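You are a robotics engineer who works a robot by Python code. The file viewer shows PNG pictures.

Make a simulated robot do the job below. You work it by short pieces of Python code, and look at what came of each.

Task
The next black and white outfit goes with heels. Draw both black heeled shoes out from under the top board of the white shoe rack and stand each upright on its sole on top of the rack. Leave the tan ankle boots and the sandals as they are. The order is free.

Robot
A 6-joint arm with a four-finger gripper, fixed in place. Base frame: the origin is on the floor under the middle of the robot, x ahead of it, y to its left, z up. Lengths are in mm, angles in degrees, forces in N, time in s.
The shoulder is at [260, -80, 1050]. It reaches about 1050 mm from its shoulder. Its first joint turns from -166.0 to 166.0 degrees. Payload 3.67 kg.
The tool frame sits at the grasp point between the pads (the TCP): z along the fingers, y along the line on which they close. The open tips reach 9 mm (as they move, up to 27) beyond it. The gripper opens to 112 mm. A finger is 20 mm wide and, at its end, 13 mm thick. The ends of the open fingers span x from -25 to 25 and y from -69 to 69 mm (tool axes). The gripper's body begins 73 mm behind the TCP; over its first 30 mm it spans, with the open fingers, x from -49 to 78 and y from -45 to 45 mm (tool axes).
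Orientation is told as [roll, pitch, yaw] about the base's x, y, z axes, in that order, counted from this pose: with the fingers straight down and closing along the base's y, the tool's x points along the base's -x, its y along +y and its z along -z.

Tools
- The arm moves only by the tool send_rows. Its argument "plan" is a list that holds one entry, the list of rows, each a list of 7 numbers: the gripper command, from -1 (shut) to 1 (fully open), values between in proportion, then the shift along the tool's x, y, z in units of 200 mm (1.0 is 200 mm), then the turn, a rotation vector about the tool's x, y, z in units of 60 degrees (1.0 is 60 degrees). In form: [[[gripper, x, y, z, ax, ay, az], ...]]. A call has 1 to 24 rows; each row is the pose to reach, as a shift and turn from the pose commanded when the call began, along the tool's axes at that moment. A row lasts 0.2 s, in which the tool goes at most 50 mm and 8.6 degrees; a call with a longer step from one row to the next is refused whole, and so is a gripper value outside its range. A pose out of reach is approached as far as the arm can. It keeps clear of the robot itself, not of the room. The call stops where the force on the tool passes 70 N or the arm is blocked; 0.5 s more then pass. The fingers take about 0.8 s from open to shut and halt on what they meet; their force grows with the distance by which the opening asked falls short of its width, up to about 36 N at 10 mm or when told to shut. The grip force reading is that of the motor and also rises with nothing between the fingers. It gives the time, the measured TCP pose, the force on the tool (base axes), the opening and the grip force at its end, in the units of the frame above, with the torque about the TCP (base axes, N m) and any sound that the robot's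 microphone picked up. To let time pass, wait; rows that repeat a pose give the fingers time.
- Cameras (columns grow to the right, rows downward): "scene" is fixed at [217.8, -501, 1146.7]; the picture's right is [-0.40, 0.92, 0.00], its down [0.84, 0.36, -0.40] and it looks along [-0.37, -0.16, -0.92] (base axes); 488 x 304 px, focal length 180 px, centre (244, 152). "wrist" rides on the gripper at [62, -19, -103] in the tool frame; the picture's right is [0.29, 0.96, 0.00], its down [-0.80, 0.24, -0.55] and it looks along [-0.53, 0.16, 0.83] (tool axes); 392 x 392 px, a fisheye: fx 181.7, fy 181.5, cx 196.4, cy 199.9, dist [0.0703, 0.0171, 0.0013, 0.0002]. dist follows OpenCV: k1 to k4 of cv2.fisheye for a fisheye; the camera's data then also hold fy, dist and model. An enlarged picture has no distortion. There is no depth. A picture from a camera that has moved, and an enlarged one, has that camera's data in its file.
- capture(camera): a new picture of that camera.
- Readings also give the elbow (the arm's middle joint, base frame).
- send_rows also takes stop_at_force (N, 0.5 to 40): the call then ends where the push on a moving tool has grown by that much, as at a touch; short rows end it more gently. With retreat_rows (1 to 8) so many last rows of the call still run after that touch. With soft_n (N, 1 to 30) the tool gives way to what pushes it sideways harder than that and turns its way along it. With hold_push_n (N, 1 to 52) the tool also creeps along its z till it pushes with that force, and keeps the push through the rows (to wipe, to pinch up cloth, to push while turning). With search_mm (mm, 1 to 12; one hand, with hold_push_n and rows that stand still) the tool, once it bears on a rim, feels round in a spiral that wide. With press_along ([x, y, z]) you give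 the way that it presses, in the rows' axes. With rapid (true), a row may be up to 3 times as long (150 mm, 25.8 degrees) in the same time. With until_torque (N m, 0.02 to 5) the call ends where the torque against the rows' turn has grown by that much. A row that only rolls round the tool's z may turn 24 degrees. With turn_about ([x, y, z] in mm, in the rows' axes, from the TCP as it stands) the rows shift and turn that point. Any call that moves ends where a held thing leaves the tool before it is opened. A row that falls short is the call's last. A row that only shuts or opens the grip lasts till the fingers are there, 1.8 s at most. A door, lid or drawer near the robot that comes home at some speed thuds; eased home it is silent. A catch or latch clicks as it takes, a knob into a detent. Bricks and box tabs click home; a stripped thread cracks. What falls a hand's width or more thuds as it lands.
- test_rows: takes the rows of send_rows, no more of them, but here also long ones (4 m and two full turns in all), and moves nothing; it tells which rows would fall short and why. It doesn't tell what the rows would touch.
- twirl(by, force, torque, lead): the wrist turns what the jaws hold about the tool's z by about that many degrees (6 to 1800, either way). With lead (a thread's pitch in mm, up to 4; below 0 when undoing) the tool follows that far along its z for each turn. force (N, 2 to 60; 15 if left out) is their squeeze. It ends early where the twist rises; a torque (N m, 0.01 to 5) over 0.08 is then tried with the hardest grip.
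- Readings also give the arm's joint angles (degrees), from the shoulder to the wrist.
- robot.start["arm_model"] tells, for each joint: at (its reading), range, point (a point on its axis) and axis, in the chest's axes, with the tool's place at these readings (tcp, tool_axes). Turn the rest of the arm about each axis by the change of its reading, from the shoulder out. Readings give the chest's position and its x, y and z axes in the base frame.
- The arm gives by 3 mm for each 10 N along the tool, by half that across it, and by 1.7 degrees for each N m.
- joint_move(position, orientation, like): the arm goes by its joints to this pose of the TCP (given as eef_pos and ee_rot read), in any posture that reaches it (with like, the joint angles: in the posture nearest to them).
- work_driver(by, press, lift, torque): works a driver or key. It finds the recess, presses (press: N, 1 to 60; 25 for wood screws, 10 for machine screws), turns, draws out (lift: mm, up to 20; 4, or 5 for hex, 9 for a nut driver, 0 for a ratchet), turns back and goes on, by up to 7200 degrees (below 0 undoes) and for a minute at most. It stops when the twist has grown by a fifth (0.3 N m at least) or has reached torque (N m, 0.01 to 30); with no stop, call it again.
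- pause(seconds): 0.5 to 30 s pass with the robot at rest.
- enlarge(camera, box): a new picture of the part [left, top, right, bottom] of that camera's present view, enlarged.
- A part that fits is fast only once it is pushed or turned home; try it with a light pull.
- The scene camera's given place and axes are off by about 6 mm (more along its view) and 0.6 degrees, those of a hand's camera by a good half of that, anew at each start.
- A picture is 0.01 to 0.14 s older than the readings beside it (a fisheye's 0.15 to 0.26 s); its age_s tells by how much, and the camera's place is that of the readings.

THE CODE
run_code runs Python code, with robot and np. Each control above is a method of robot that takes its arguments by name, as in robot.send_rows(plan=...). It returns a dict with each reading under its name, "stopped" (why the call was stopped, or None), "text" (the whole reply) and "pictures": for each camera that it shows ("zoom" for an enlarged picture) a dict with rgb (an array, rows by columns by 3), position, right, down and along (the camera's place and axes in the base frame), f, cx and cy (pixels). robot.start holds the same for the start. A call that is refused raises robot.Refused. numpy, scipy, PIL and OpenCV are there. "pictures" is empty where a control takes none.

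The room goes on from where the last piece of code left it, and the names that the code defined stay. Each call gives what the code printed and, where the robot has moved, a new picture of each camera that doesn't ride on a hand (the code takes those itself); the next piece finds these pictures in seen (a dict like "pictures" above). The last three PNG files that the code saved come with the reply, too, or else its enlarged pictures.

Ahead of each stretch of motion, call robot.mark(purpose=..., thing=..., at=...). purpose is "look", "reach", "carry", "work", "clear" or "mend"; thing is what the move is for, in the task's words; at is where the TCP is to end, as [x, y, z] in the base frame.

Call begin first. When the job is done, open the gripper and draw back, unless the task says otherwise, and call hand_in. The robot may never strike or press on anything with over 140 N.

Request:
begin()

```text
The code runs in /workdir/runs/start0.
clock: 0.0
eef_pos: [-103.4, -508.9, 858.2]
ee_rot: [0.2, 0.1, 0.0]
force: [0.1, 0.6, -0.5]
torque: [0.03, 0.02, 0.01]
opening: 111.9
grip_force: 0.1
joint angles: [123.4, 37.4, 0.0, 103.6, 0.1, 39.0, -123.5]
elbow: [101.4, -322.8, 1362.7]
chest position: [260.7, -2.9, 1049.1]
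chest axes: [[1.0, -0.0002, -0.0006], [0.0002, 1.0, 0.0017], [0.0006, -0.0017, 1.0]]
at 0 s; pictures: scene
```

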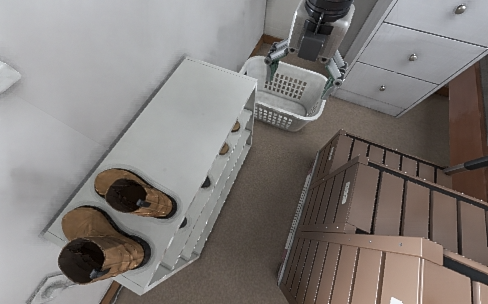

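```python
import json
print({k:(v if k not in('pictures',) else None) for k,v in robot.start.items()})
print({k:v for k,v in robot.start['pictures']['scene'].items() if k!='rgb'})
from PIL import Image
r=robot.capture(camera='wrist')
print(r['text'])
w=r['pictures']['wrist']
print({k:v for k,v in w.items() if k!='rgb'})
Image.fromarray(w['rgb']).resize((1176,1176),Image.LANCZOS).save('w0.png')
z=robot.enlarge(camera='scene',box=[20,30,340,304])
print({k:v for k,v in z['pictures']['zoom'].items() if k!='rgb'}, z['pictures']['zoom']['rgb'].shape)
Image.fromarray(z['pictures']['zoom']['rgb']).save('z0.png')
z=robot.enlarge(camera='scene',box=[150,100,280,250])
Image.fromarray(z['pictures']['zoom']['rgb']).save('z1.png')
```

```text
{'stopped': None, 'text': 'clock: 0.0\neef_pos: [-103.4, -508.9, 858.2]\nee_rot: [0.2, 0.1, 0.0]\nforce: [0.1, 0.6, -0.5]\ntorque: [0.03, 0.02, 0.01]\nopening: 111.9\ngrip_force: 0.1\njoint angles: [123.4, 37.4, 0.0, 103.6, 0.1, 39.0, -123.5]\nelbow: [101.4, -322.8, 1362.7]\nchest position: [260.7, -2.9, 1049.1]\nchest axes: [[1.0, -0.0002, -0.0006], [0.0002, 1.0, 0.0017], [0.0006, -0.0017, 1.0]]', 'clock': 0.0, 'eef_pos': [-103.4, -508.9, 858.2], 'ee_rot': [0.2, 0.1, 0.0], 'force': [0.1, 0.6, -0.5], 'torque': [0.03, 0.02, 0.01], 'opening': 111.9, 'grip_force': 0.1, 'joint angles': [123.4, 37.4, 0.0, 103.6, 0.1, 39.0, -123.5], 'elbow': [101.4, -322.8, 1362.7], 'chest position': [260.7, -2.9, 1049.1], 'chest axes': [[1.0, -0.0002, -0.0006], [0.0002, 1.0, 0.0017], [0.0006, -0.0017, 1.0]], 'pictures': None, 'arm_model': {'at': [123.36, 37.38, 0.0, 103.58, 0.1, 39.04, -123.49], 'range': [[-164.0, 164.0], [-84.0, 118.0], [0.0, 0.0], [2.0, 147.0], [-164.0, 164.0], [-115.0, 115.0], [-172.0, 172.0]], 'point': [[-0.6, -78.4, -148.9], [-0.6, -78.2, 1.1],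 [-43.2, -142.5, 102.2], [-159.9, -319.2, 314.0], [-218.6, -408.6, 245.9], [-364.6, -505.5, 47.3], [-364.5, -505.6, -22.7]], 'axis': [[0.0006, -0.0017, -1.0], [0.8352, -0.5499, 0.0015], [0.0, 0.0, 0.0], [0.8352, -0.5499, 0.0015], [-0.3459, -0.5274, -0.776], [0.8345, -0.551, 0.0025], [0.0015, -0.0023, -1.0]], 'slides': [False, False, False, False, False, False, False], 'tcp': [-364.2, -506.0, -189.2], 'tool_axes': [[-1.0, -0.0009, -0.0015], [-0.0009, 1.0, -0.0023], [0.0015, -0.0023, -1.0]]}}
{'position': array([ 217.8, -501. , 1146.7]), 'right': array([-0.398 ,  0.9174,  0.    ]), 'down': array([ 0.8406,  0.3647, -0.4004]), 'along': array([-0.3673, -0.1594, -0.9163]), 'f': 179.5, 'cx': 244.0, 'cy': 152.0, 'age_s': 0.081}
taken
{'position': array([-164.6, -528.6,  959.1]), 'right': array([-2.886e-01,  9.575e-01, -8.000e-04]), 'down': array([0.7963, 0.2405, 0.555 ]), 'along': array([ 0.5317,  0.1596, -0.8319]), 'f': 181.7, 'cx': 196.4, 'cy': 199.9, 'fy': 181.5, 'dist': array([0.0703, 0.0171, 0.0013, 0.0002]), 'model': 'fisheye', 'age_s': 0.205}
{'position': array([ 217.8, -501. , 1146.7]), 'right': array([-0.398 ,  0.9174,  0.    ]), 'down': array([ 0.8406,  0.3647, -0.4004]), 'along': array([-0.3673, -0.1594, -0.9163]), 'f': 199.1, 'cx': 270.7, 'cy': 135.4, 'age_s': 0.081} (304, 488, 3)
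at 0 s; pictures: w0.png, z0.png, z1.png
```

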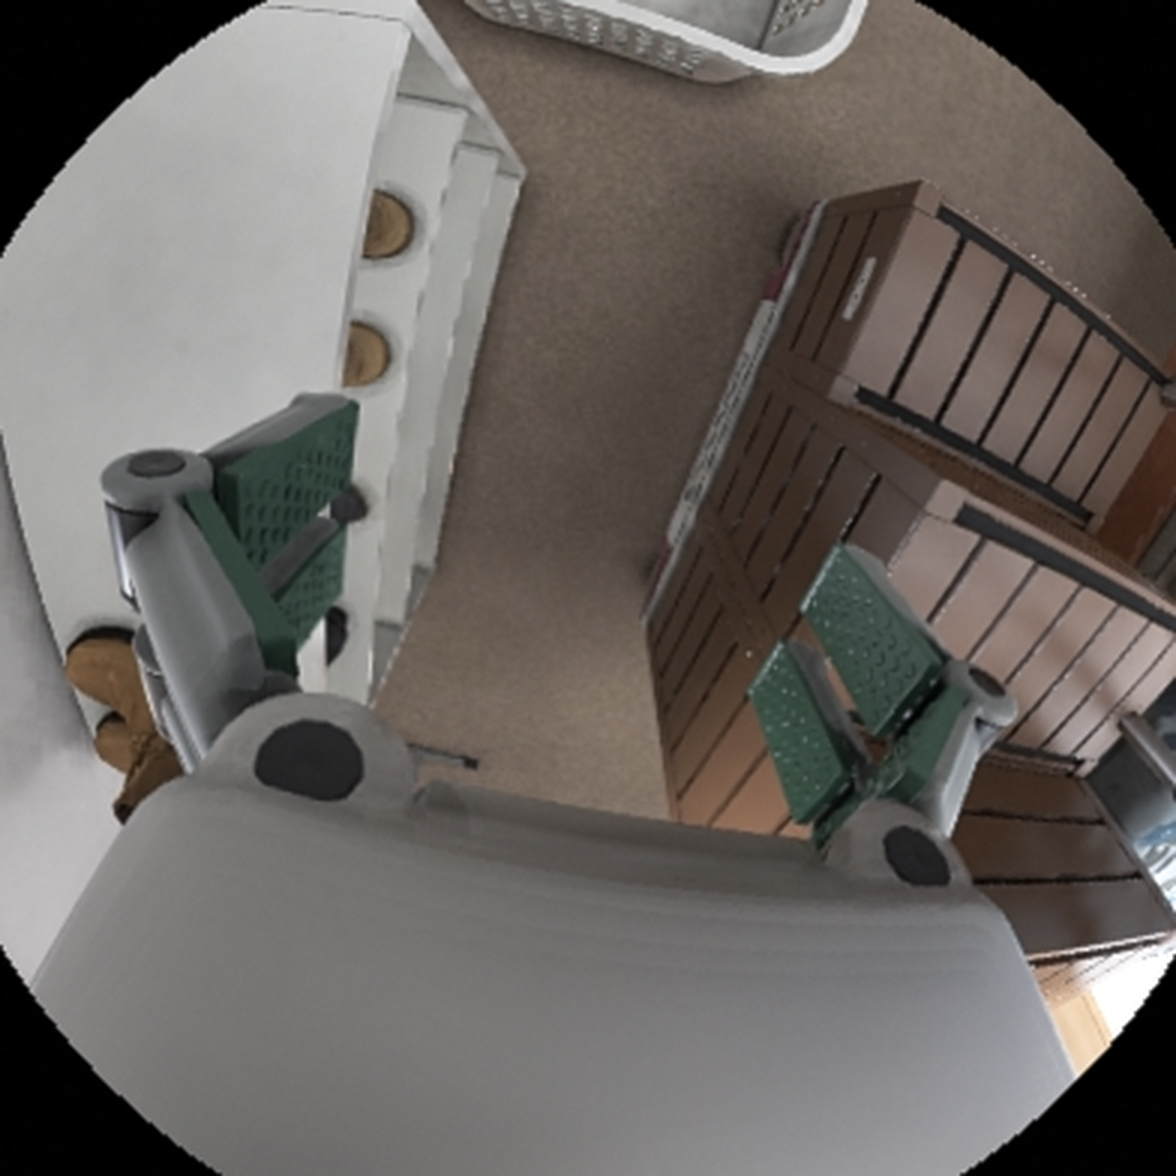

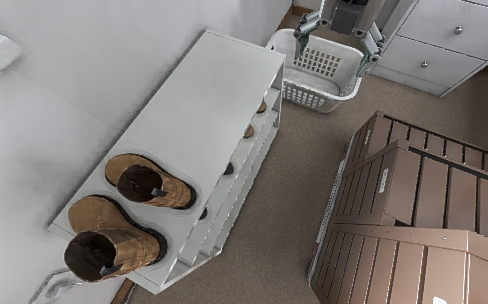

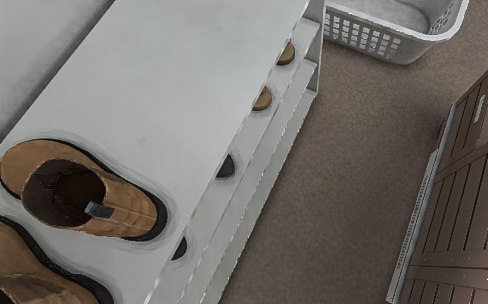

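```python
import cv2
from scipy.spatial.transform import Rotation as Rot
def save(p,name,s=2):
    im=Image.fromarray(p['rgb']); im=im.resize((im.width*s,im.height*s),Image.LANCZOS); im.save(name)
def ray(p,u,v):
    if p.get('model')=='fisheye':
        K=np.array([[p['f'],0,p['cx']],[0,p['fy'],p['cy']],[0,0,1.]])
        x=(u-p['cx'])/p['f']; y=(v-p['cy'])/p['fy']; td=np.hypot(x,y); k=p['dist']; t=td
        for _ in range(30):
            f=t*(1+k[0]*t**2+k[1]*t**4+k[2]*t**6+k[3]*t**8)-td
            df=1+3*k[0]*t**2+5*k[1]*t**4+7*k[2]*t**6+9*k[3]*t**8
            t-=f/df
        d=np.array([np.sin(t)*x/max(td,1e-9),np.sin(t)*y/max(td,1e-9),np.cos(t)])
    else:
        d=np.array([(u-p['cx'])/p['f'],(v-p['cy'])/p.get('fy',p['f']),1.])
    d=d[0]*np.array(p['right'])+d[1]*np.array(p['down'])+d[2]*np.array(p['along'])
    return np.array(p['position'],float),d/np.linalg.norm(d)
def proj(p,X):
    X=np.atleast_2d(X)-np.array(p['position'])
    x=X@p['right'];y=X@p['down'];z=X@p['along']
    if p.get('model')=='fisheye':
        r=np.hypot(x,y); t=np.arctan2(r,z);k=p['dist']
        td=t*(1+k[0]*t**2+k[1]*t**4+k[2]*t**6+k[3]*t**8)
        return np.c_[p['cx']+p['f']*td*x/r,p['cy']+p['fy']*td*y/r]
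    return np.c_[p['cx']+p['f']*x/z,p['cy']+p.get('fy',p['f'])*y/z]
def atz(p,u,v,z):
    o,d=ray(p,u,v); return o+d*(z-o[2])/d[2]
def tri(*rs):
    A=np.zeros((3,3));b=np.zeros(3)
    for o,d in rs:
        M=np.eye(3)-np.outer(d,d);A+=M;b+=M@o
    X=np.linalg.solve(A,b)
    return X.round(1),[round(float(np.linalg.norm(np.cross(X-o,d))),1) for o,d in rs]
def zoom(cam,box,name,s=2):
    p=robot.enlarge(camera=cam,box=box)['pictures']['zoom']; save(p,name,s); return p
s0=robot.start['pictures']['scene']; w0=w
za=zoom('scene',[170,45,290,150],'za.png')
zb=zoom('scene',[30,160,230,304],'zb.png')
zc=zoom('wrist',[60,0,220,160],'zc.png')
for p in (za,zb,zc): print({k:v for k,v in p.items() if k!='rgb'},p['rgb'].shape)
```

```text
{'position': array([ 217.8, -501. , 1146.7]), 'right': array([-0.398 ,  0.9174,  0.    ]), 'down': array([ 0.8406,  0.3647, -0.4004]), 'along': array([-0.3673, -0.1594, -0.9163]), 'f': 519.6, 'cx': 284.5, 'cy': 309.8, 'age_s': 0.081} (304, 488, 3)
{'position': array([ 217.8, -501. , 1146.7]), 'right': array([-0.398 ,  0.9174,  0.    ]), 'down': array([ 0.8406,  0.3647, -0.4004]), 'along': array([-0.3673, -0.1594, -0.9163]), 'f': 378.9, 'cx': 484.7, 'cy': -16.9, 'age_s': 0.081} (304, 488, 3)
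{'position': array([-164.6, -528.6,  959.1]), 'right': array([-2.886e-01,  9.575e-01, -8.000e-04]), 'down': array([0.7963, 0.2405, 0.555 ]), 'along': array([ 0.5317,  0.1596, -0.8319]), 'f': 168.0, 'cx': 360.1, 'cy': 360.1, 'age_s': 0.205} (392, 392, 3)
at 0 s; pictures: za.png, zb.png, zc.png
```

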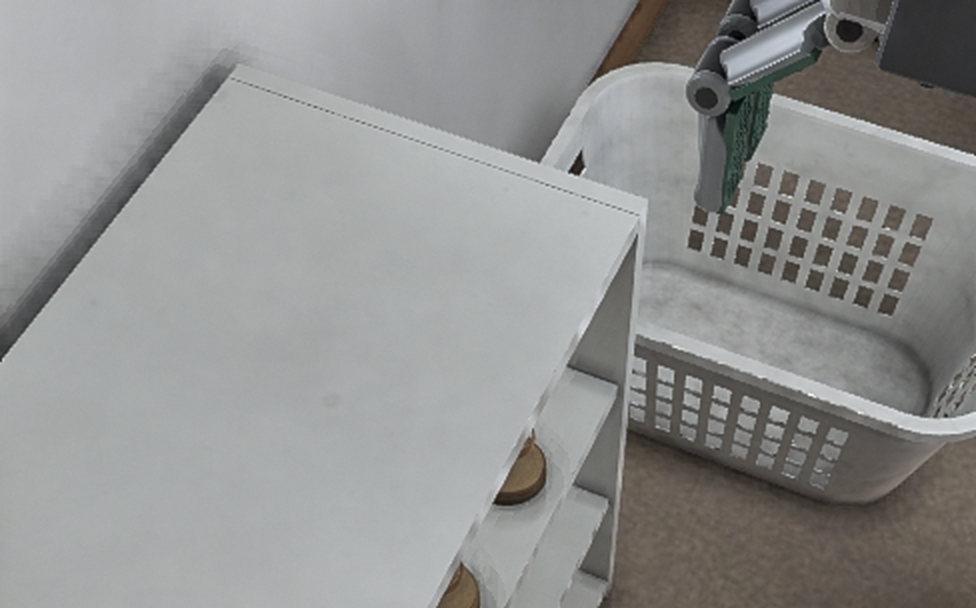

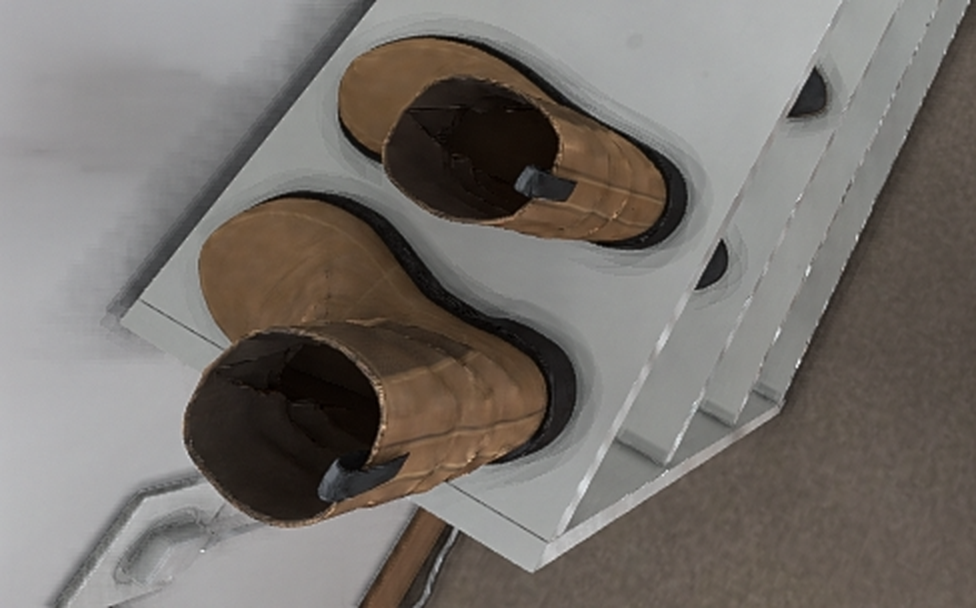

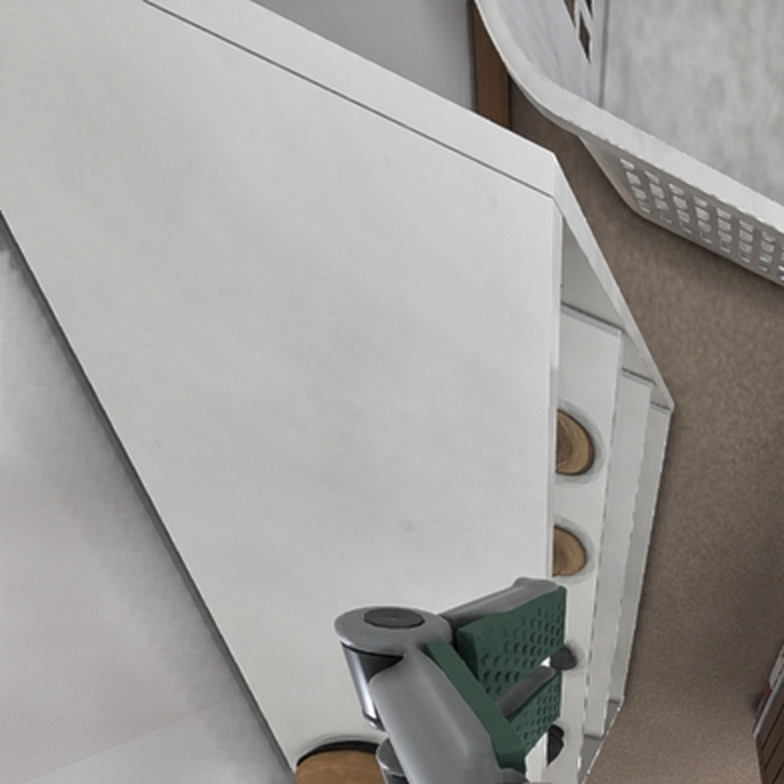

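```python
R=lambda p,u,v,s=2: ray(p,u/s,v/s)
print('top corner',tri(R(za,647,198),R(zc,554,152)))
print('top inner',tri(R(za,639,214),R(zc,553,196)))
print('shelf1',tri(R(za,617,383),R(zc,621,331)))
print('shelf2',tri(R(za,607,499),R(zc,654,380)))
print('shelf3',tri(R(za,607,580),R(zc,668,407)))
print('spot',tri(R(za,331,401),R(zc,407,525)))
print('sandal',tri(R(za,545,468),R(zc,594,447)))
print('heel1',tri(R(zb,826,98),R(zc,578,659)))
print('heel2',tri(R(zb,726,265),R(zc,565,740)))
for z in (560,600,640,680):
    print(z,[atz(p,u/2,v/2,z).round() for p,u,v in [(za,647,198),(za,238,64),(zb,120,322),(zb,533,572)]])
```

```text
top corner (array([-291.1, -664.8,  626.6]), [0.7, 0.7])
top inner (array([-275.6, -664.5,  627.1]), [0.5, 0.5])
shelf1 (array([-270.7, -669.2,  447.8]), [1.2, 1.2])
shelf2 (array([-275.3, -670.6,  251.4]), [3.5, 3.5])
shelf3 (array([-272.7, -667.2,   79. ]), [0.6, 0.6])
spot (array([ -66.6, -781.3,  624.6]), [0.3, 0.3])
sandal (array([-167.6, -686. ,  457.8]), [2.7, 2.7])
heel1 (array([ 114.6, -689.7,  447.6]), [2.3, 2.3])
heel2 (array([ 276.2, -696.4,  464.8]), [1.5, 1.5])
560 [array([-357., -687.,  560.]), array([ -359., -1041.,   560.]), array([  469., -1041.,   560.]), array([ 471., -689.,  560.])]
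600 [array([-318., -674.,  600.]), array([ -319., -1004.,   600.]), array([  452., -1004.,   600.]), array([ 454., -676.,  600.])]
640 [array([-278., -661.,  640.]), array([-280., -968.,  640.]), array([ 435., -967.,  640.]), array([ 437., -663.,  640.])]
680 [array([-239., -649.,  680.]), array([-241., -931.,  680.]), array([ 418., -931.,  680.]), array([ 419., -651.,  680.])]
at 0 s; pictures: none, as the robot has not moved
```

```python
zd=zoom('scene',[260,100,488,304],'zd.png')
ze=zoom('wrist',[200,40,392,300],'ze.png')
zf=zoom('scene',[165,165,225,240],'zf.png')
am=robot.start['arm_model']; CP=np.array(robot.start['chest position']); CA=np.array(robot.start['chest axes']).T
AX=np.array(am['axis'],float);PT=np.array(am['point'],float);Q0=np.array(am['at']);RG=np.array(am['range'])
def fk(q,allp=False):
    Rm=np.eye(3);t=np.zeros(3);pts=[]
    for i in range(7):
        pts.append(CP+CA@(Rm@PT[i]+t))
        if i==2: continue
        r=Rot.from_rotvec(AX[i]/np.linalg.norm(AX[i])*np.radians(q[i]-Q0[i])).as_matrix()
        t=t+Rm@(PT[i]-r@PT[i]);Rm=Rm@r
    p=CP+CA@(Rm@np.array(am['tcp'])+t); O=CA@Rm@np.array(am['tool_axes']).T
    return (p,O,pts) if allp else (p,O)
R0=np.diag([-1.,1,-1])
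def rpy2R(e): return Rot.from_euler('xyz',e,degrees=True).as_matrix()@R0
def R2rpy(M): return Rot.from_matrix(M@R0.T).as_euler('xyz',degrees=True)
from scipy.optimize import least_squares
idx=[0,1,3,4,5,6]
def ik(p,O,q0):
    def f(x):
        q=np.zeros(7);q[idx]=x;pp,OO=fk(q)
        return np.r_[pp-p,300*Rot.from_matrix(OO@O.T).as_rotvec()]
    s=least_squares(f,np.array(q0,float)[idx]);q=np.zeros(7);q[idx]=s.x
    return q.round(1),round(float(np.linalg.norm(s.fun)),1)
print(fk(Q0,True))
def ori(tilt,head=0,camup=True):
    # fingers toward -y (head: turn about z), tilted down by tilt
    a=np.radians(tilt); z=np.array([0,-np.cos(a),-np.sin(a)]); x=np.array([0,-np.sin(a),np.cos(a)])*(1 if camup else -1)
    return Rot.from_euler('z',head,degrees=True).as_matrix()@np.c_[x,np.cross(z,x),z]
for cu in (True,False):
  for p in ([115,-770,475],[115,-490,490],[276,-770,475],[276,-490,490],[-50,-770,655],[-180,-770,655]):
    print(cu,p,ik(np.array(p),ori(25,0,cu),[100,60,0,100,0,-40,-170 if cu else 0]))
```

```text
(array([-103.71472, -508.50552,  859.25832]), array([[-1.00000108e+00, -7.01380000e-04,  8.99540000e-04],
       [-6.97450000e-04,  1.00000409e+00, -6.00300000e-04],
       [-9.01530000e-04, -5.99460000e-04, -1.00000481e+00]]), [array([259.99498, -81.04675, 900.06708]), array([ 260.08502,  -81.10175, 1050.06742]), array([ 217.53282, -145.5651 , 1151.08367]), array([ 100.92456, -322.60182, 1362.6533 ]), array([  42.16582, -411.87431, 1294.43654]), array([-103.97272, -508.40749, 1095.75941]), array([-103.91474, -508.38851, 1025.75918])])
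True [115, -770, 475] (array([  99.1,   98.7,    0. ,   77.1,   -9.5,  -60.9, -179.2]), 0.0)
True [115, -490, 490] (array([ 111.2,  101.1,    0. ,  115.6,  -19.4,  -99.6, -192.7]), 0.0)
True [276, -770, 475] (array([  79.9,   98.5,    0. ,   77. ,   10.5,  -60.6, -180.9]), 0.0)
True [276, -490, 490] (array([  66.2,  105.3,    0. ,  111.6,   21.8,  -99.1, -165.8]), 0.0)
True [-50, -770, 655] (array([ 117.1,   76.4,    0. ,   93. ,  -30. ,  -55.7, -174.2]), 0.0)
True [-180, -770, 655] (array([ 128.8,   81.5,    0. ,   77.5,  -48.2,  -49.6, -162.8]), 0.0)
False [115, -770, 475] (array([ 99.1,  98.7,   0. ,  77.1,  -9.5, -60.9,   0.8]), 0.0)
False [115, -490, 490] (array([111.1, 101.1,   0. , 115.6, -19.4, -99.6, -12.7]), 0.0)
False [276, -770, 475] (array([ 79.9,  98.5,   0. ,  77. ,  10.6, -60.6,  -0.9]), 0.0)
False [276, -490, 490] (array([ 66.2, 105.3,   0. , 111.5,  21.8, -99.1,  14.2]), 0.0)
False [-50, -770, 655] (array([117.1,  76.4,   0. ,  93. , -30. , -55.7,   5.8]), 0.0)
False [-180, -770, 655] (array([128.8,  81.5,   0. ,  77.5, -48.2, -49.6,  17.2]), 0.0)
at 0 s; pictures: zd.png, ze.png, zf.png
```

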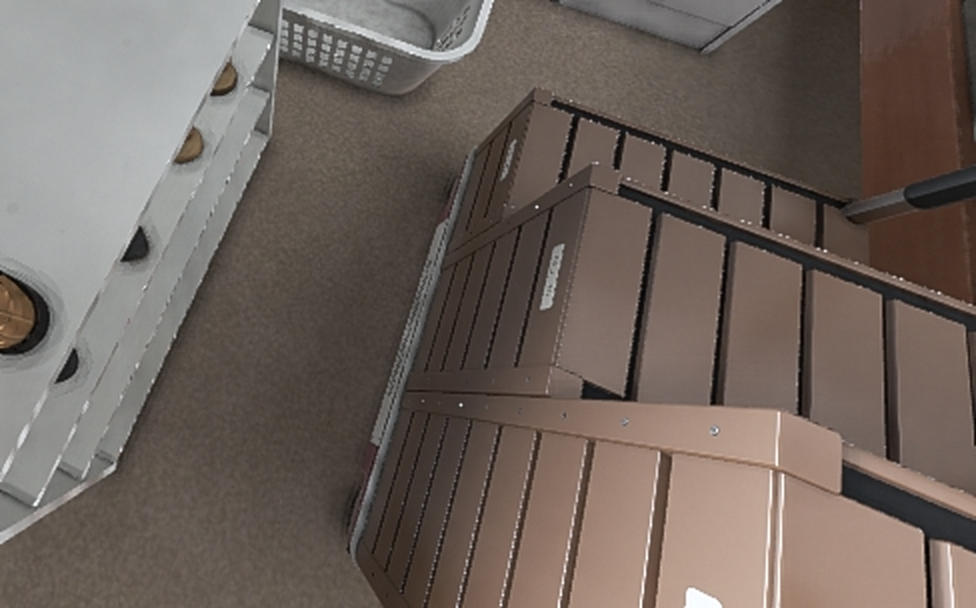

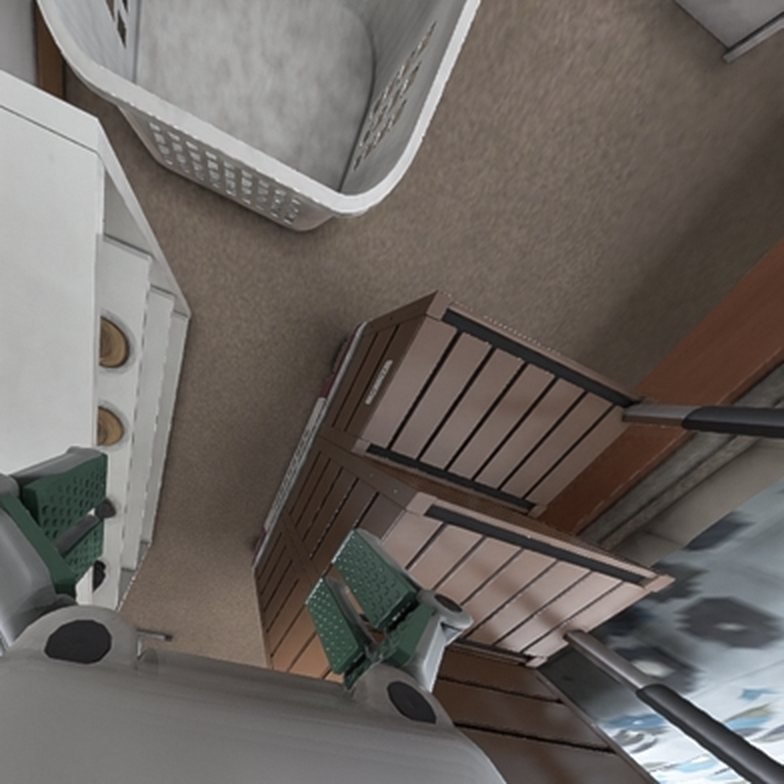

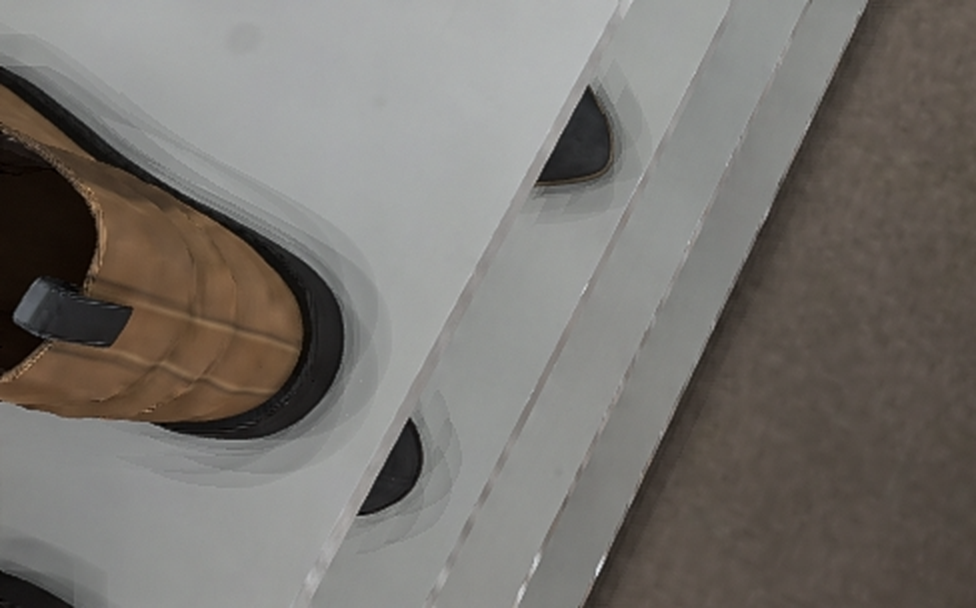

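```python
print(tri(R(zd,537,89),R(ze,438,292)))
print(tri(R(zd,592,164),R(ze,417,490)))
print(tri(R(zd,474,150),R(ze,362,323)))
print(tri(R(zd,352,548),R(ze,253,570)))
def aty(p,u,v,y):
    o,d=ray(p,u,v); return o+d*(y-o[1])/d[1]
for y in (-260,-280,-300): print(aty(zd,780/2,412/2,y))
for u,v in [(588,87),(608,125),(610,155),(600,176),(537,187),(410,418),(422,460),(405,495),(360,514)]:
    print(atz(zf,u/2,v/2,455).round())
print([atz(zf,u/2,v/2,626).round() for u,v in [(620,0),(300,590)]],[atz(zf,u/2,v/2,448).round() for u,v in [(740,0),(430,600)]])
print('boots',[atz(zb,u/2,v/2,630).round() for u,v in [(430,35),(500,55),(600,118),(660,150),(685,200),(640,248),(340,100)]])
state={'p':np.array(robot.start['eef_pos']),'R':rpy2R(robot.start['ee_rot'])}
def torow(p,O,g,base=None):
    b=base or state
    return [g,*(b['R'].T@(np.array(p)-b['p'])/200),*(Rot.from_matrix(b['R'].T@O).as_rotvec(degrees=True)/60)]
def test(ps):
    r=robot.test_rows(plan=[[ [float(x) for x in torow(p,O,1)] for p,O in ps]]); print(r['text'])
mid=rpy2R([0,0,-45])
test([([0,-520,700],rpy2R([0,0,-90])),([115,-560,560],ori(25,0,False)),([115,-770,475],ori(25,0,False)),([115,-490,490],ori(25,0,False)),([115,-490,680],ori(25,0,False))])
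test([([0,-520,700],rpy2R([0,0,-90])),([276,-560,560],ori(25,0,False)),([276,-770,475],ori(25,0,False)),([276,-490,490],ori(25,0,False)),([276,-490,680],ori(25,0,False))])
```

```text
(array([-369. , -253. ,  404.4]), [0.1, 0.1])
(array([-125.3, -255.6,  626.3]), [0.0, 0.0])
(array([-365.3, -262.5,  164.7]), [1.9, 1.9])
(array([ 354.4, -273. ,  190.4]), [2.4, 2.4])
[ 124.52073973 -260.          858.37637799]
[ 132.26175718 -280.          882.30364953]
[ 140.00277463 -300.          906.23092106]
[  93. -714.  455.]
[ 106. -696.  455.]
[ 119. -688.  455.]
[ 130. -688.  455.]
[ 146. -713.  455.]
[ 260. -715.  455.]
[ 273. -701.  455.]
[ 289. -700.  455.]
[ 303. -714.  455.]
[array([  89., -666.,  626.]), array([ 309., -667.,  626.])] [array([  21., -667.,  448.]), array([ 321., -671.,  448.])]
boots [array([ 214., -924.,  630.]), array([ 206., -868.,  630.]), array([ 215., -778.,  630.]), array([ 217., -728.,  630.]), array([ 238., -695.,  630.]), array([ 275., -706.,  630.]), array([ 276., -950.,  630.])]
would fall short: row 2, 3, 4, 5 (row 2: joint 6 at its end (1 is at the shoulder); short by 104.0 mm and 40.0 degrees; no clear posture reaches the last pose from here; it does with the tool turned by [15.0, 0.0, 0.0] degrees about the base axes)
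would fall short: row 2, 3, 4, 5 (row 2: joint 6 at its end (1 is at the shoulder); short by 204.0 mm and 46.0 degrees; no clear posture reaches the last pose from here; it does with the tool turned by [11.0, 4.0, -10.0] degrees about the base axes)
at 0 s; pictures: scene
```

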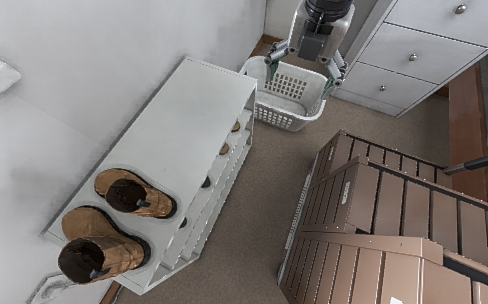

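```python
P1=np.array([122,-575,540.]);O1=ori(30,0,False)
q1,e=ik(P1,O1,[100,90,0,100,0,-70,0]);print(q1,e,R2rpy(O1))
for t in np.linspace(0,1,11):
    p,O,pts=fk(Q0+(q1-Q0)*t,True)
    tips=np.array([p+O@np.array([a,b,9]) for a in(-25,25) for b in(-69,69)])
    print(round(t,1),p.round(),'wrist',pts[5].round(),'elbow',pts[3].round(),'tip ymin',tips[:,1].min().round(),'zmin',tips[:,2].min().round())
zg=zoom('scene',[250,0,370,100],'zg.png')
```

```text
[103.3  88.5   0.  116.8 -11.6 -84.7  -5.7] 0.0 [  0. -60. -90.]
0.0 [-104. -509.  859.] wrist [-104. -508. 1096.] elbow [ 101. -323. 1363.] tip ymin -578.0 zmin 850.0
0.1 [-101. -538.  806.] wrist [ -87. -518. 1041.] elbow [  96. -351. 1336.] tip ymin -610.0 zmin 789.0
0.2 [ -93. -563.  756.] wrist [ -67. -522.  988.] elbow [  93. -377. 1306.] tip ymin -637.0 zmin 732.0
0.3 [ -78. -584.  711.] wrist [ -45. -520.  936.] elbow [  94. -402. 1275.] tip ymin -657.0 zmin 681.0
0.4 [ -58. -601.  670.] wrist [ -21. -514.  886.] elbow [  97. -425. 1242.] tip ymin -670.0 zmin 633.0
0.5 [ -34. -612.  634.] wrist [   4. -501.  840.] elbow [ 103. -444. 1207.] tip ymin -675.0 zmin 590.0
0.6 [  -5. -618.  604.] wrist [  29. -484.  796.] elbow [ 112. -461. 1171.] tip ymin -672.0 zmin 555.0
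0.7 [  26. -617.  579.] wrist [  54. -462.  755.] elbow [ 122. -475. 1135.] tip ymin -662.0 zmin 530.0
0.8 [  59. -609.  560.] wrist [  78. -435.  719.] elbow [ 134. -485. 1097.] tip ymin -646.0 zmin 514.0
0.9 [  91. -595.  547.] wrist [ 101. -405.  686.] elbow [ 148. -492. 1059.] tip ymin -623.0 zmin 509.0
1.0 [ 123. -575.  540.] wrist [ 122. -370.  658.] elbow [ 162. -495. 1021.] tip ymin -595.0 zmin 514.0
at 0 s; pictures: zg.png
```

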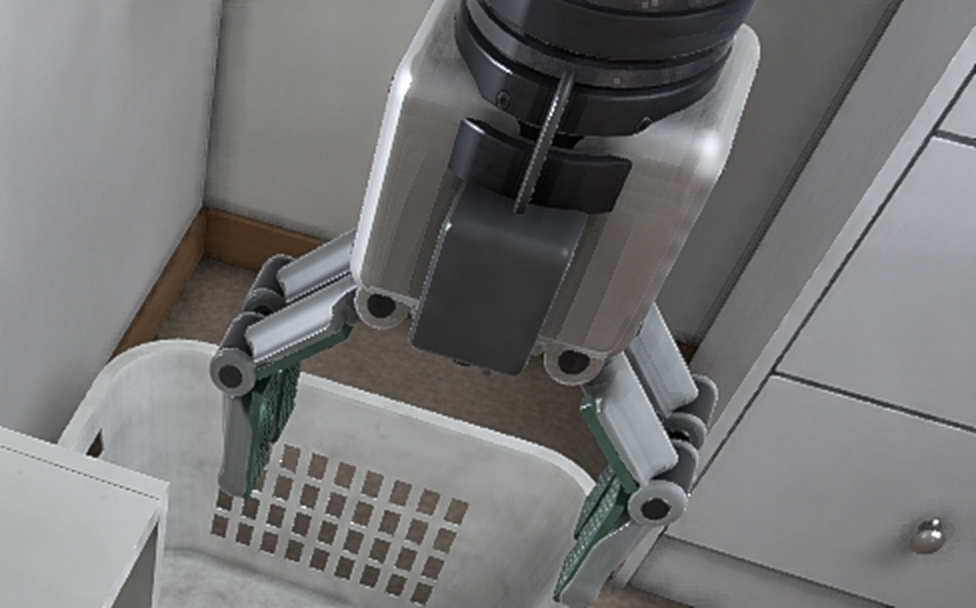

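```python
def boxd(X,lo,hi):
    X=np.atleast_2d(X);return np.linalg.norm(np.maximum(0,np.maximum(np.array(lo)-X,X-np.array(hi))),axis=1)
HP=np.array([[a,b,c] for a in(-25,25) for b in(-75,75) for c in (9,-40)]+[[a,b,c] for a in(-49,78) for b in(-45,45) for c in (-73,-130)])
def clear(qa,qb):
    out=[]
    for t in np.linspace(0,1,31):
        p,O,pts=fk(qa+(qb-qa)*t,True);X=p+HP@O.T
        out.append((boxd(X,[-291,-980,0],[442,-665,626]).min(),pts[5][1]))
    out=np.array(out);return out[:,0].min().round(),out[:,1].max().round()
for P,t in [([122,-540,560],35),([122,-530,580],40),([122,-520,560],40),([122,-540,600],35),([122,-550,640],35),([122,-530,620],40)]:
    q,e=ik(np.array(P,float),ori(t,0,False),q1);print(P,t,q,clear(Q0,q))
```

```text
[122, -540, 560] 35 [104.4  84.5   0.  124.5 -11.9 -83.2  -7. ] (np.float64(25.0), np.float64(-346.0))
[122, -530, 580] 40 [104.3  79.4   0.  128.8 -11.2 -77.5  -6.9] (np.float64(44.0), np.float64(-349.0))
[122, -520, 560] 40 [104.8  82.6   0.  127.3 -11.5 -79.2  -7.5] (np.float64(39.0), np.float64(-339.0))
[122, -540, 600] 35 [104.4  79.    0.  129.6 -11.9 -82.9  -6.9] (np.float64(45.0), np.float64(-347.0))
[122, -550, 640] 35 [104.   72.8   0.  133.2 -11.6 -80.4  -6.2] (np.float64(67.0), np.float64(-356.0))
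[122, -530, 620] 40 [104.3  73.7   0.  133.6 -11.2 -76.6  -6.7] (np.float64(64.0), np.float64(-348.0))
at 0 s; pictures: none, as the robot has not moved
```

```python
P1=np.array([122,-532,585.]);O1=ori(38,0,False)
q1,e=ik(P1,O1,q1);print(q1,clear(Q0,q1))
robot.mark(purpose='reach',thing='first black heeled shoe',at=[122,-765,483])
r=robot.joint_move(position=P1.tolist(),orientation=R2rpy(O1).tolist(),like=q1.tolist())
print(r['text'])
state={'p':P1.copy(),'R':O1.copy()}
w1=robot.capture(camera='wrist')['pictures']['wrist'];save(w1,'w1.png',3)
print({k:v for k,v in w1.items() if k!='rgb'})
```

```text
[104.5  79.7   0.  129.  -11.5 -80.1  -7. ] (np.float64(43.0), np.float64(-346.0))
clock: 3.7
eef_pos: [122.9, -533.3, 584.3]
ee_rot: [0.1, -51.9, -90.1]
force: [0.8, -0.2, 0.3]
torque: [0.01, 0.01, 0.01]
opening: 111.9
grip_force: 0.0
joint angles: [104.7, 79.5, 0.0, 129.1, -11.8, -80.1, -7.0]
elbow: [150.9, -491.7, 1087.4]
chest position: [261.0, -2.9, 1049.0]
chest axes: [[1.0, 0.0, -0.0008], [0.0, 1.0, 0.0019], [0.0008, -0.0019, 1.0]]
{'position': array([ 104.4, -415.5,  598.7]), 'right': array([ 0.9582,  0.1766, -0.2247]), 'down': array([ 0.2374, -0.0536,  0.97  ]), 'along': array([ 0.1593, -0.9828, -0.0933]), 'f': 181.7, 'cx': 196.4, 'cy': 199.9, 'fy': 181.5, 'dist': array([0.0703, 0.0171, 0.0013, 0.0002]), 'model': 'fisheye', 'age_s': 0.184}
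at 4 s; pictures: scene, w1.png
```

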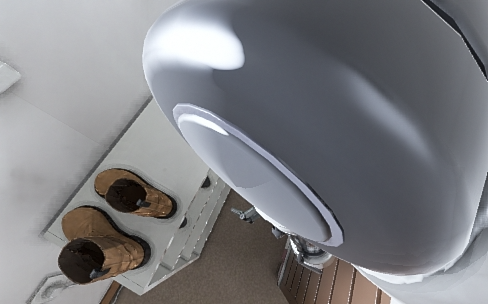

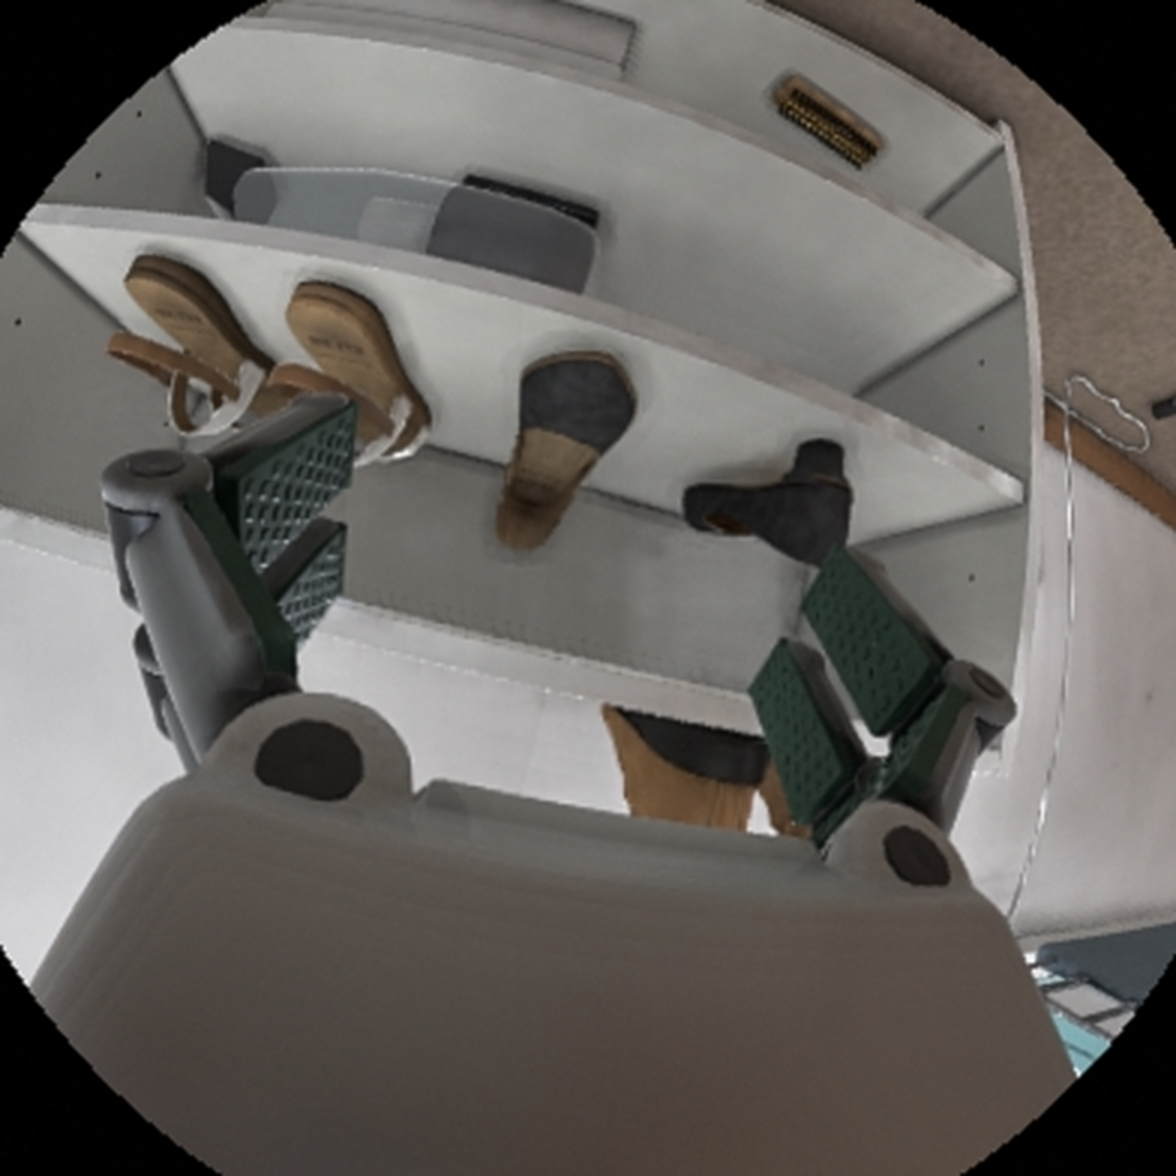

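```python
def level(p,target,fov,name,size=900):
    # re-render picture p as an upright pinhole view aimed at target
    o=np.array(p['position']);a=np.array(target,float)-o;a/=np.linalg.norm(a)
    rt=np.cross(a,[0,0,1.]);rt/=np.linalg.norm(rt);dn=np.cross(a,rt);f=size/2/np.tan(np.radians(fov/2))
    u,v=np.meshgrid(np.arange(size),np.arange(size))
    D=a+((u.ravel()-size/2)/f)[:,None]*rt+((v.ravel()-size/2)/f)[:,None]*dn
    m=proj(p,o+D*100).astype(np.float32).reshape(size,size,2)-0.5
    im=cv2.remap(p['rgb'],m[...,0],m[...,1],cv2.INTER_CUBIC)
    im=(255*(im/255.)**0.7).astype(np.uint8)
    q=dict(rgb=im,position=o,right=rt,down=dn,along=a,f=f,cx=size/2,cy=size/2)
    if name: Image.fromarray(im).save(name)
    return q
def wz(target,half,name,ref=None,fov=None):
    ref=ref or robot.capture(camera='wrist')['pictures']['wrist']
    c=proj(ref,np.array(target,float))[0]
    box=[max(0,c[0]-half),max(0,c[1]-half),min(392,c[0]+half),min(392,c[1]+half)]
    p=robot.enlarge(camera='wrist',box=[int(b) for b in box])['pictures']['zoom']
    return level(p,target,fov or 2*np.degrees(half/190),name)
A1=wz([120,-780,485],48,'A1.png',w1)
B1=wz([275,-760,500],45,'B1.png',w1)
G1=level(w1,[120,-800,520],100,'G1.png',1100)
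```

```text
at 4 s; pictures: A1.png, B1.png, G1.png
```

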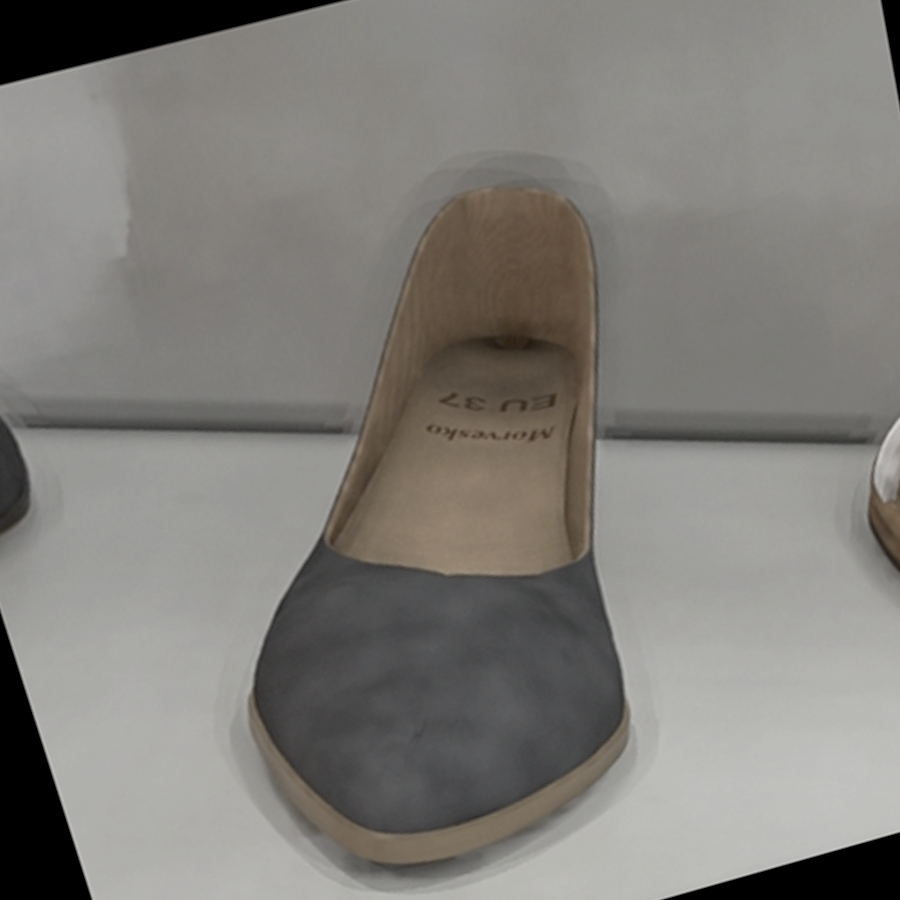

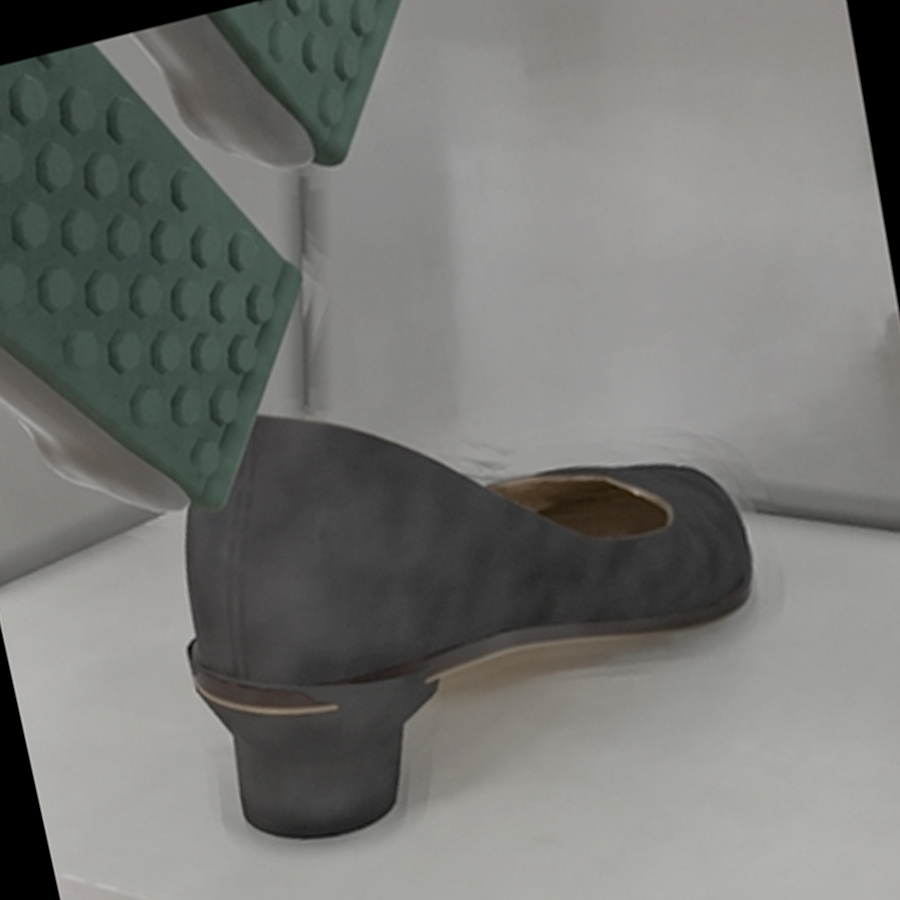

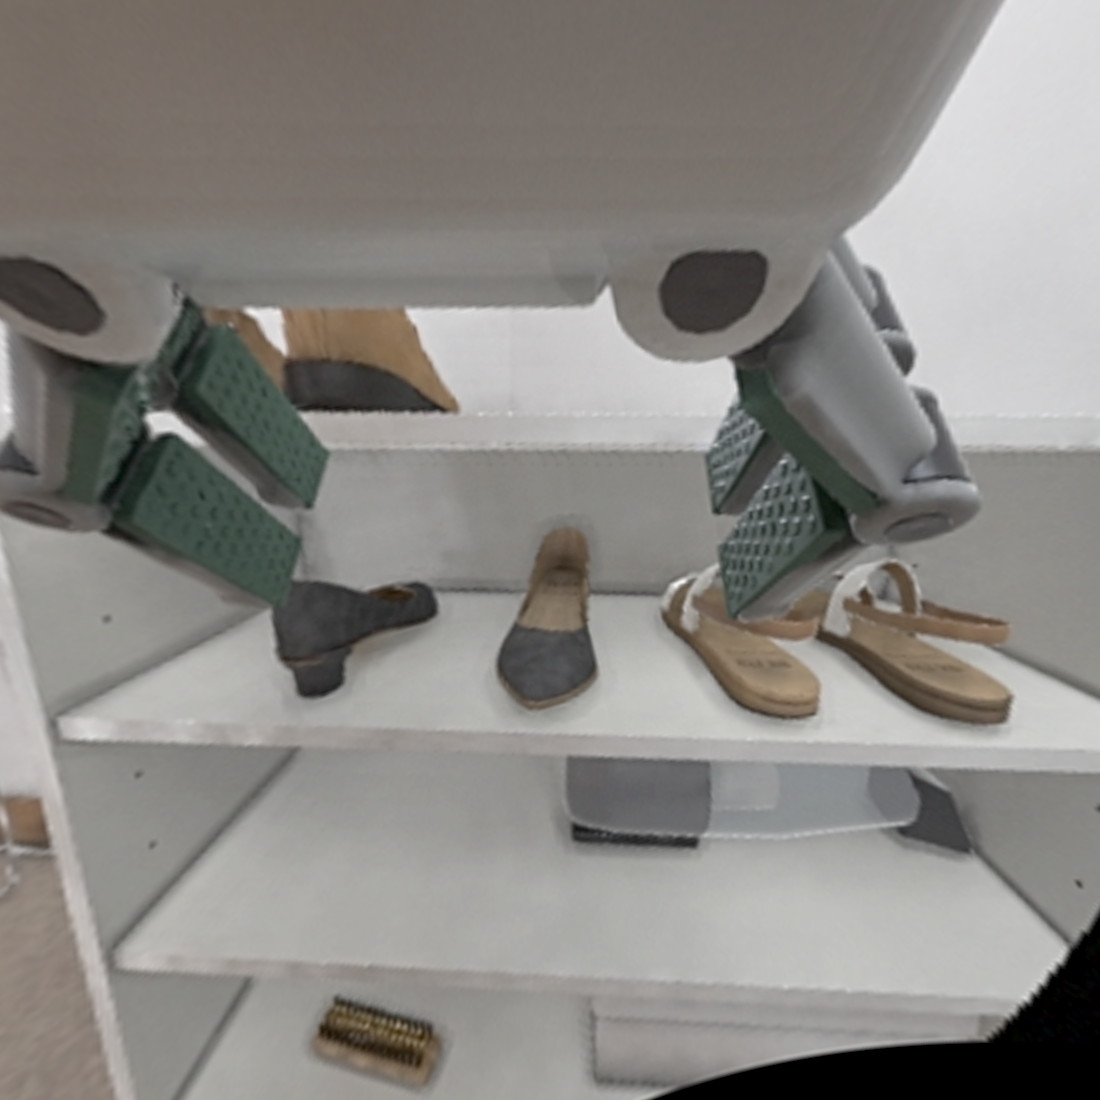

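```python
print('shelf front top edge',[aty(G1,u,v,-668).round() for u,v in [(60,718),(550,733),(1090,748)]])
print('shelf back edge',[atz(G1,u,v,448).round() for u,v in [(470,590),(640,594)]])
print('top board',[aty(G1,u,v,-665).round() for u,v in [(500,412),(500,448),(1000,417),(1000,450)]])
print('tip',tri(ray(A1,385,845),R(zf,607,170)))
for n,u,v,z in [('tip bottom',390,865,452),('tip top',385,833,461),('L sole',248,705,453),('R sole',631,715,453),('L',253,690,457),('R',625,700,457)]:
    print(n,atz(A1,u,v,z).round())
for y in (-760,-775,-790): print('throat',y,aty(A1,450,574,y).round(),aty(A1,325,541,y-15).round(),aty(A1,592,550,y-15).round())
for y in (-915,-930): print('heel top',aty(A1,520,187,y).round(),'seat',aty(A1,512,342,y).round(),aty(A1,415,260,y+25).round(),aty(A1,596,260,y+25).round())
print('B heel bottom',[atz(B1,u,v,448).round() for u,v in [(245,820),(270,834),(320,838),(370,828),(396,808)]])
print('B toe',[atz(B1,u,v,450).round() for u,v in [(600,640),(700,625),(750,598)]])
for y in (-700,-715):print('B back',[aty(B1,u,v,y).round() for u,v in [(240,680),(235,560),(255,415)]])
```

```text
shelf front top edge [array([ 426., -668.,  436.]), array([ 115., -668.,  433.]), array([-200., -668.,  432.])]
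shelf back edge [array([ 217., -920.,  448.]), array([  24., -912.,  448.])]
top board [array([ 141., -665.,  621.]), array([ 141., -665.,  603.]), array([-112., -665.,  618.]), array([-115., -665.,  602.])]
tip (array([ 125.7, -689.9,  440. ]), [2.0, 2.0])
tip bottom [ 125. -662.  452.]
tip top [ 125. -656.  461.]
L sole [ 156. -717.  453.]
R sole [  83. -716.  453.]
L [ 155. -715.  457.]
R [  84. -714.  457.]
throat -760 [ 119. -760.  464.] [ 147. -775.  465.] [  89. -775.  464.]
throat -775 [ 120. -775.  458.] [ 149. -790.  460.] [  88. -790.  458.]
throat -790 [ 120. -790.  452.] [ 151. -805.  454.] [  87. -805.  453.]
heel top [ 106. -915.  522.] seat [ 108. -915.  476.] [ 134. -890.  506.] [  85. -890.  506.]
heel top [ 106. -930.  520.] seat [ 108. -930.  473.] [ 135. -905.  503.] [  84. -905.  503.]
B heel bottom [array([ 278., -680.,  448.]), array([ 270., -678.,  448.]), array([ 261., -680.,  448.]), array([ 255., -688.,  448.]), array([ 255., -697.,  448.])]
B toe [array([ 253., -793.,  450.]), array([ 235., -812.,  450.]), array([ 231., -836.,  450.])]
B back [array([ 291., -700.,  466.]), array([ 291., -700.,  490.]), array([ 286., -700.,  519.])]
B back [array([ 300., -715.,  459.]), array([ 301., -715.,  485.]), array([ 295., -715.,  515.])]
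at 4 s; pictures: none, as the robot has not moved
```

```python
C1=wz([425,-668,440],36,'C1.png',w1)
C2=wz([425,-668,160],42,'C2.png',w1)
C3=wz([-150,-690,445],50,'C3.png',w1)
```

```text
at 4 s; pictures: C1.png, C2.png, C3.png
```

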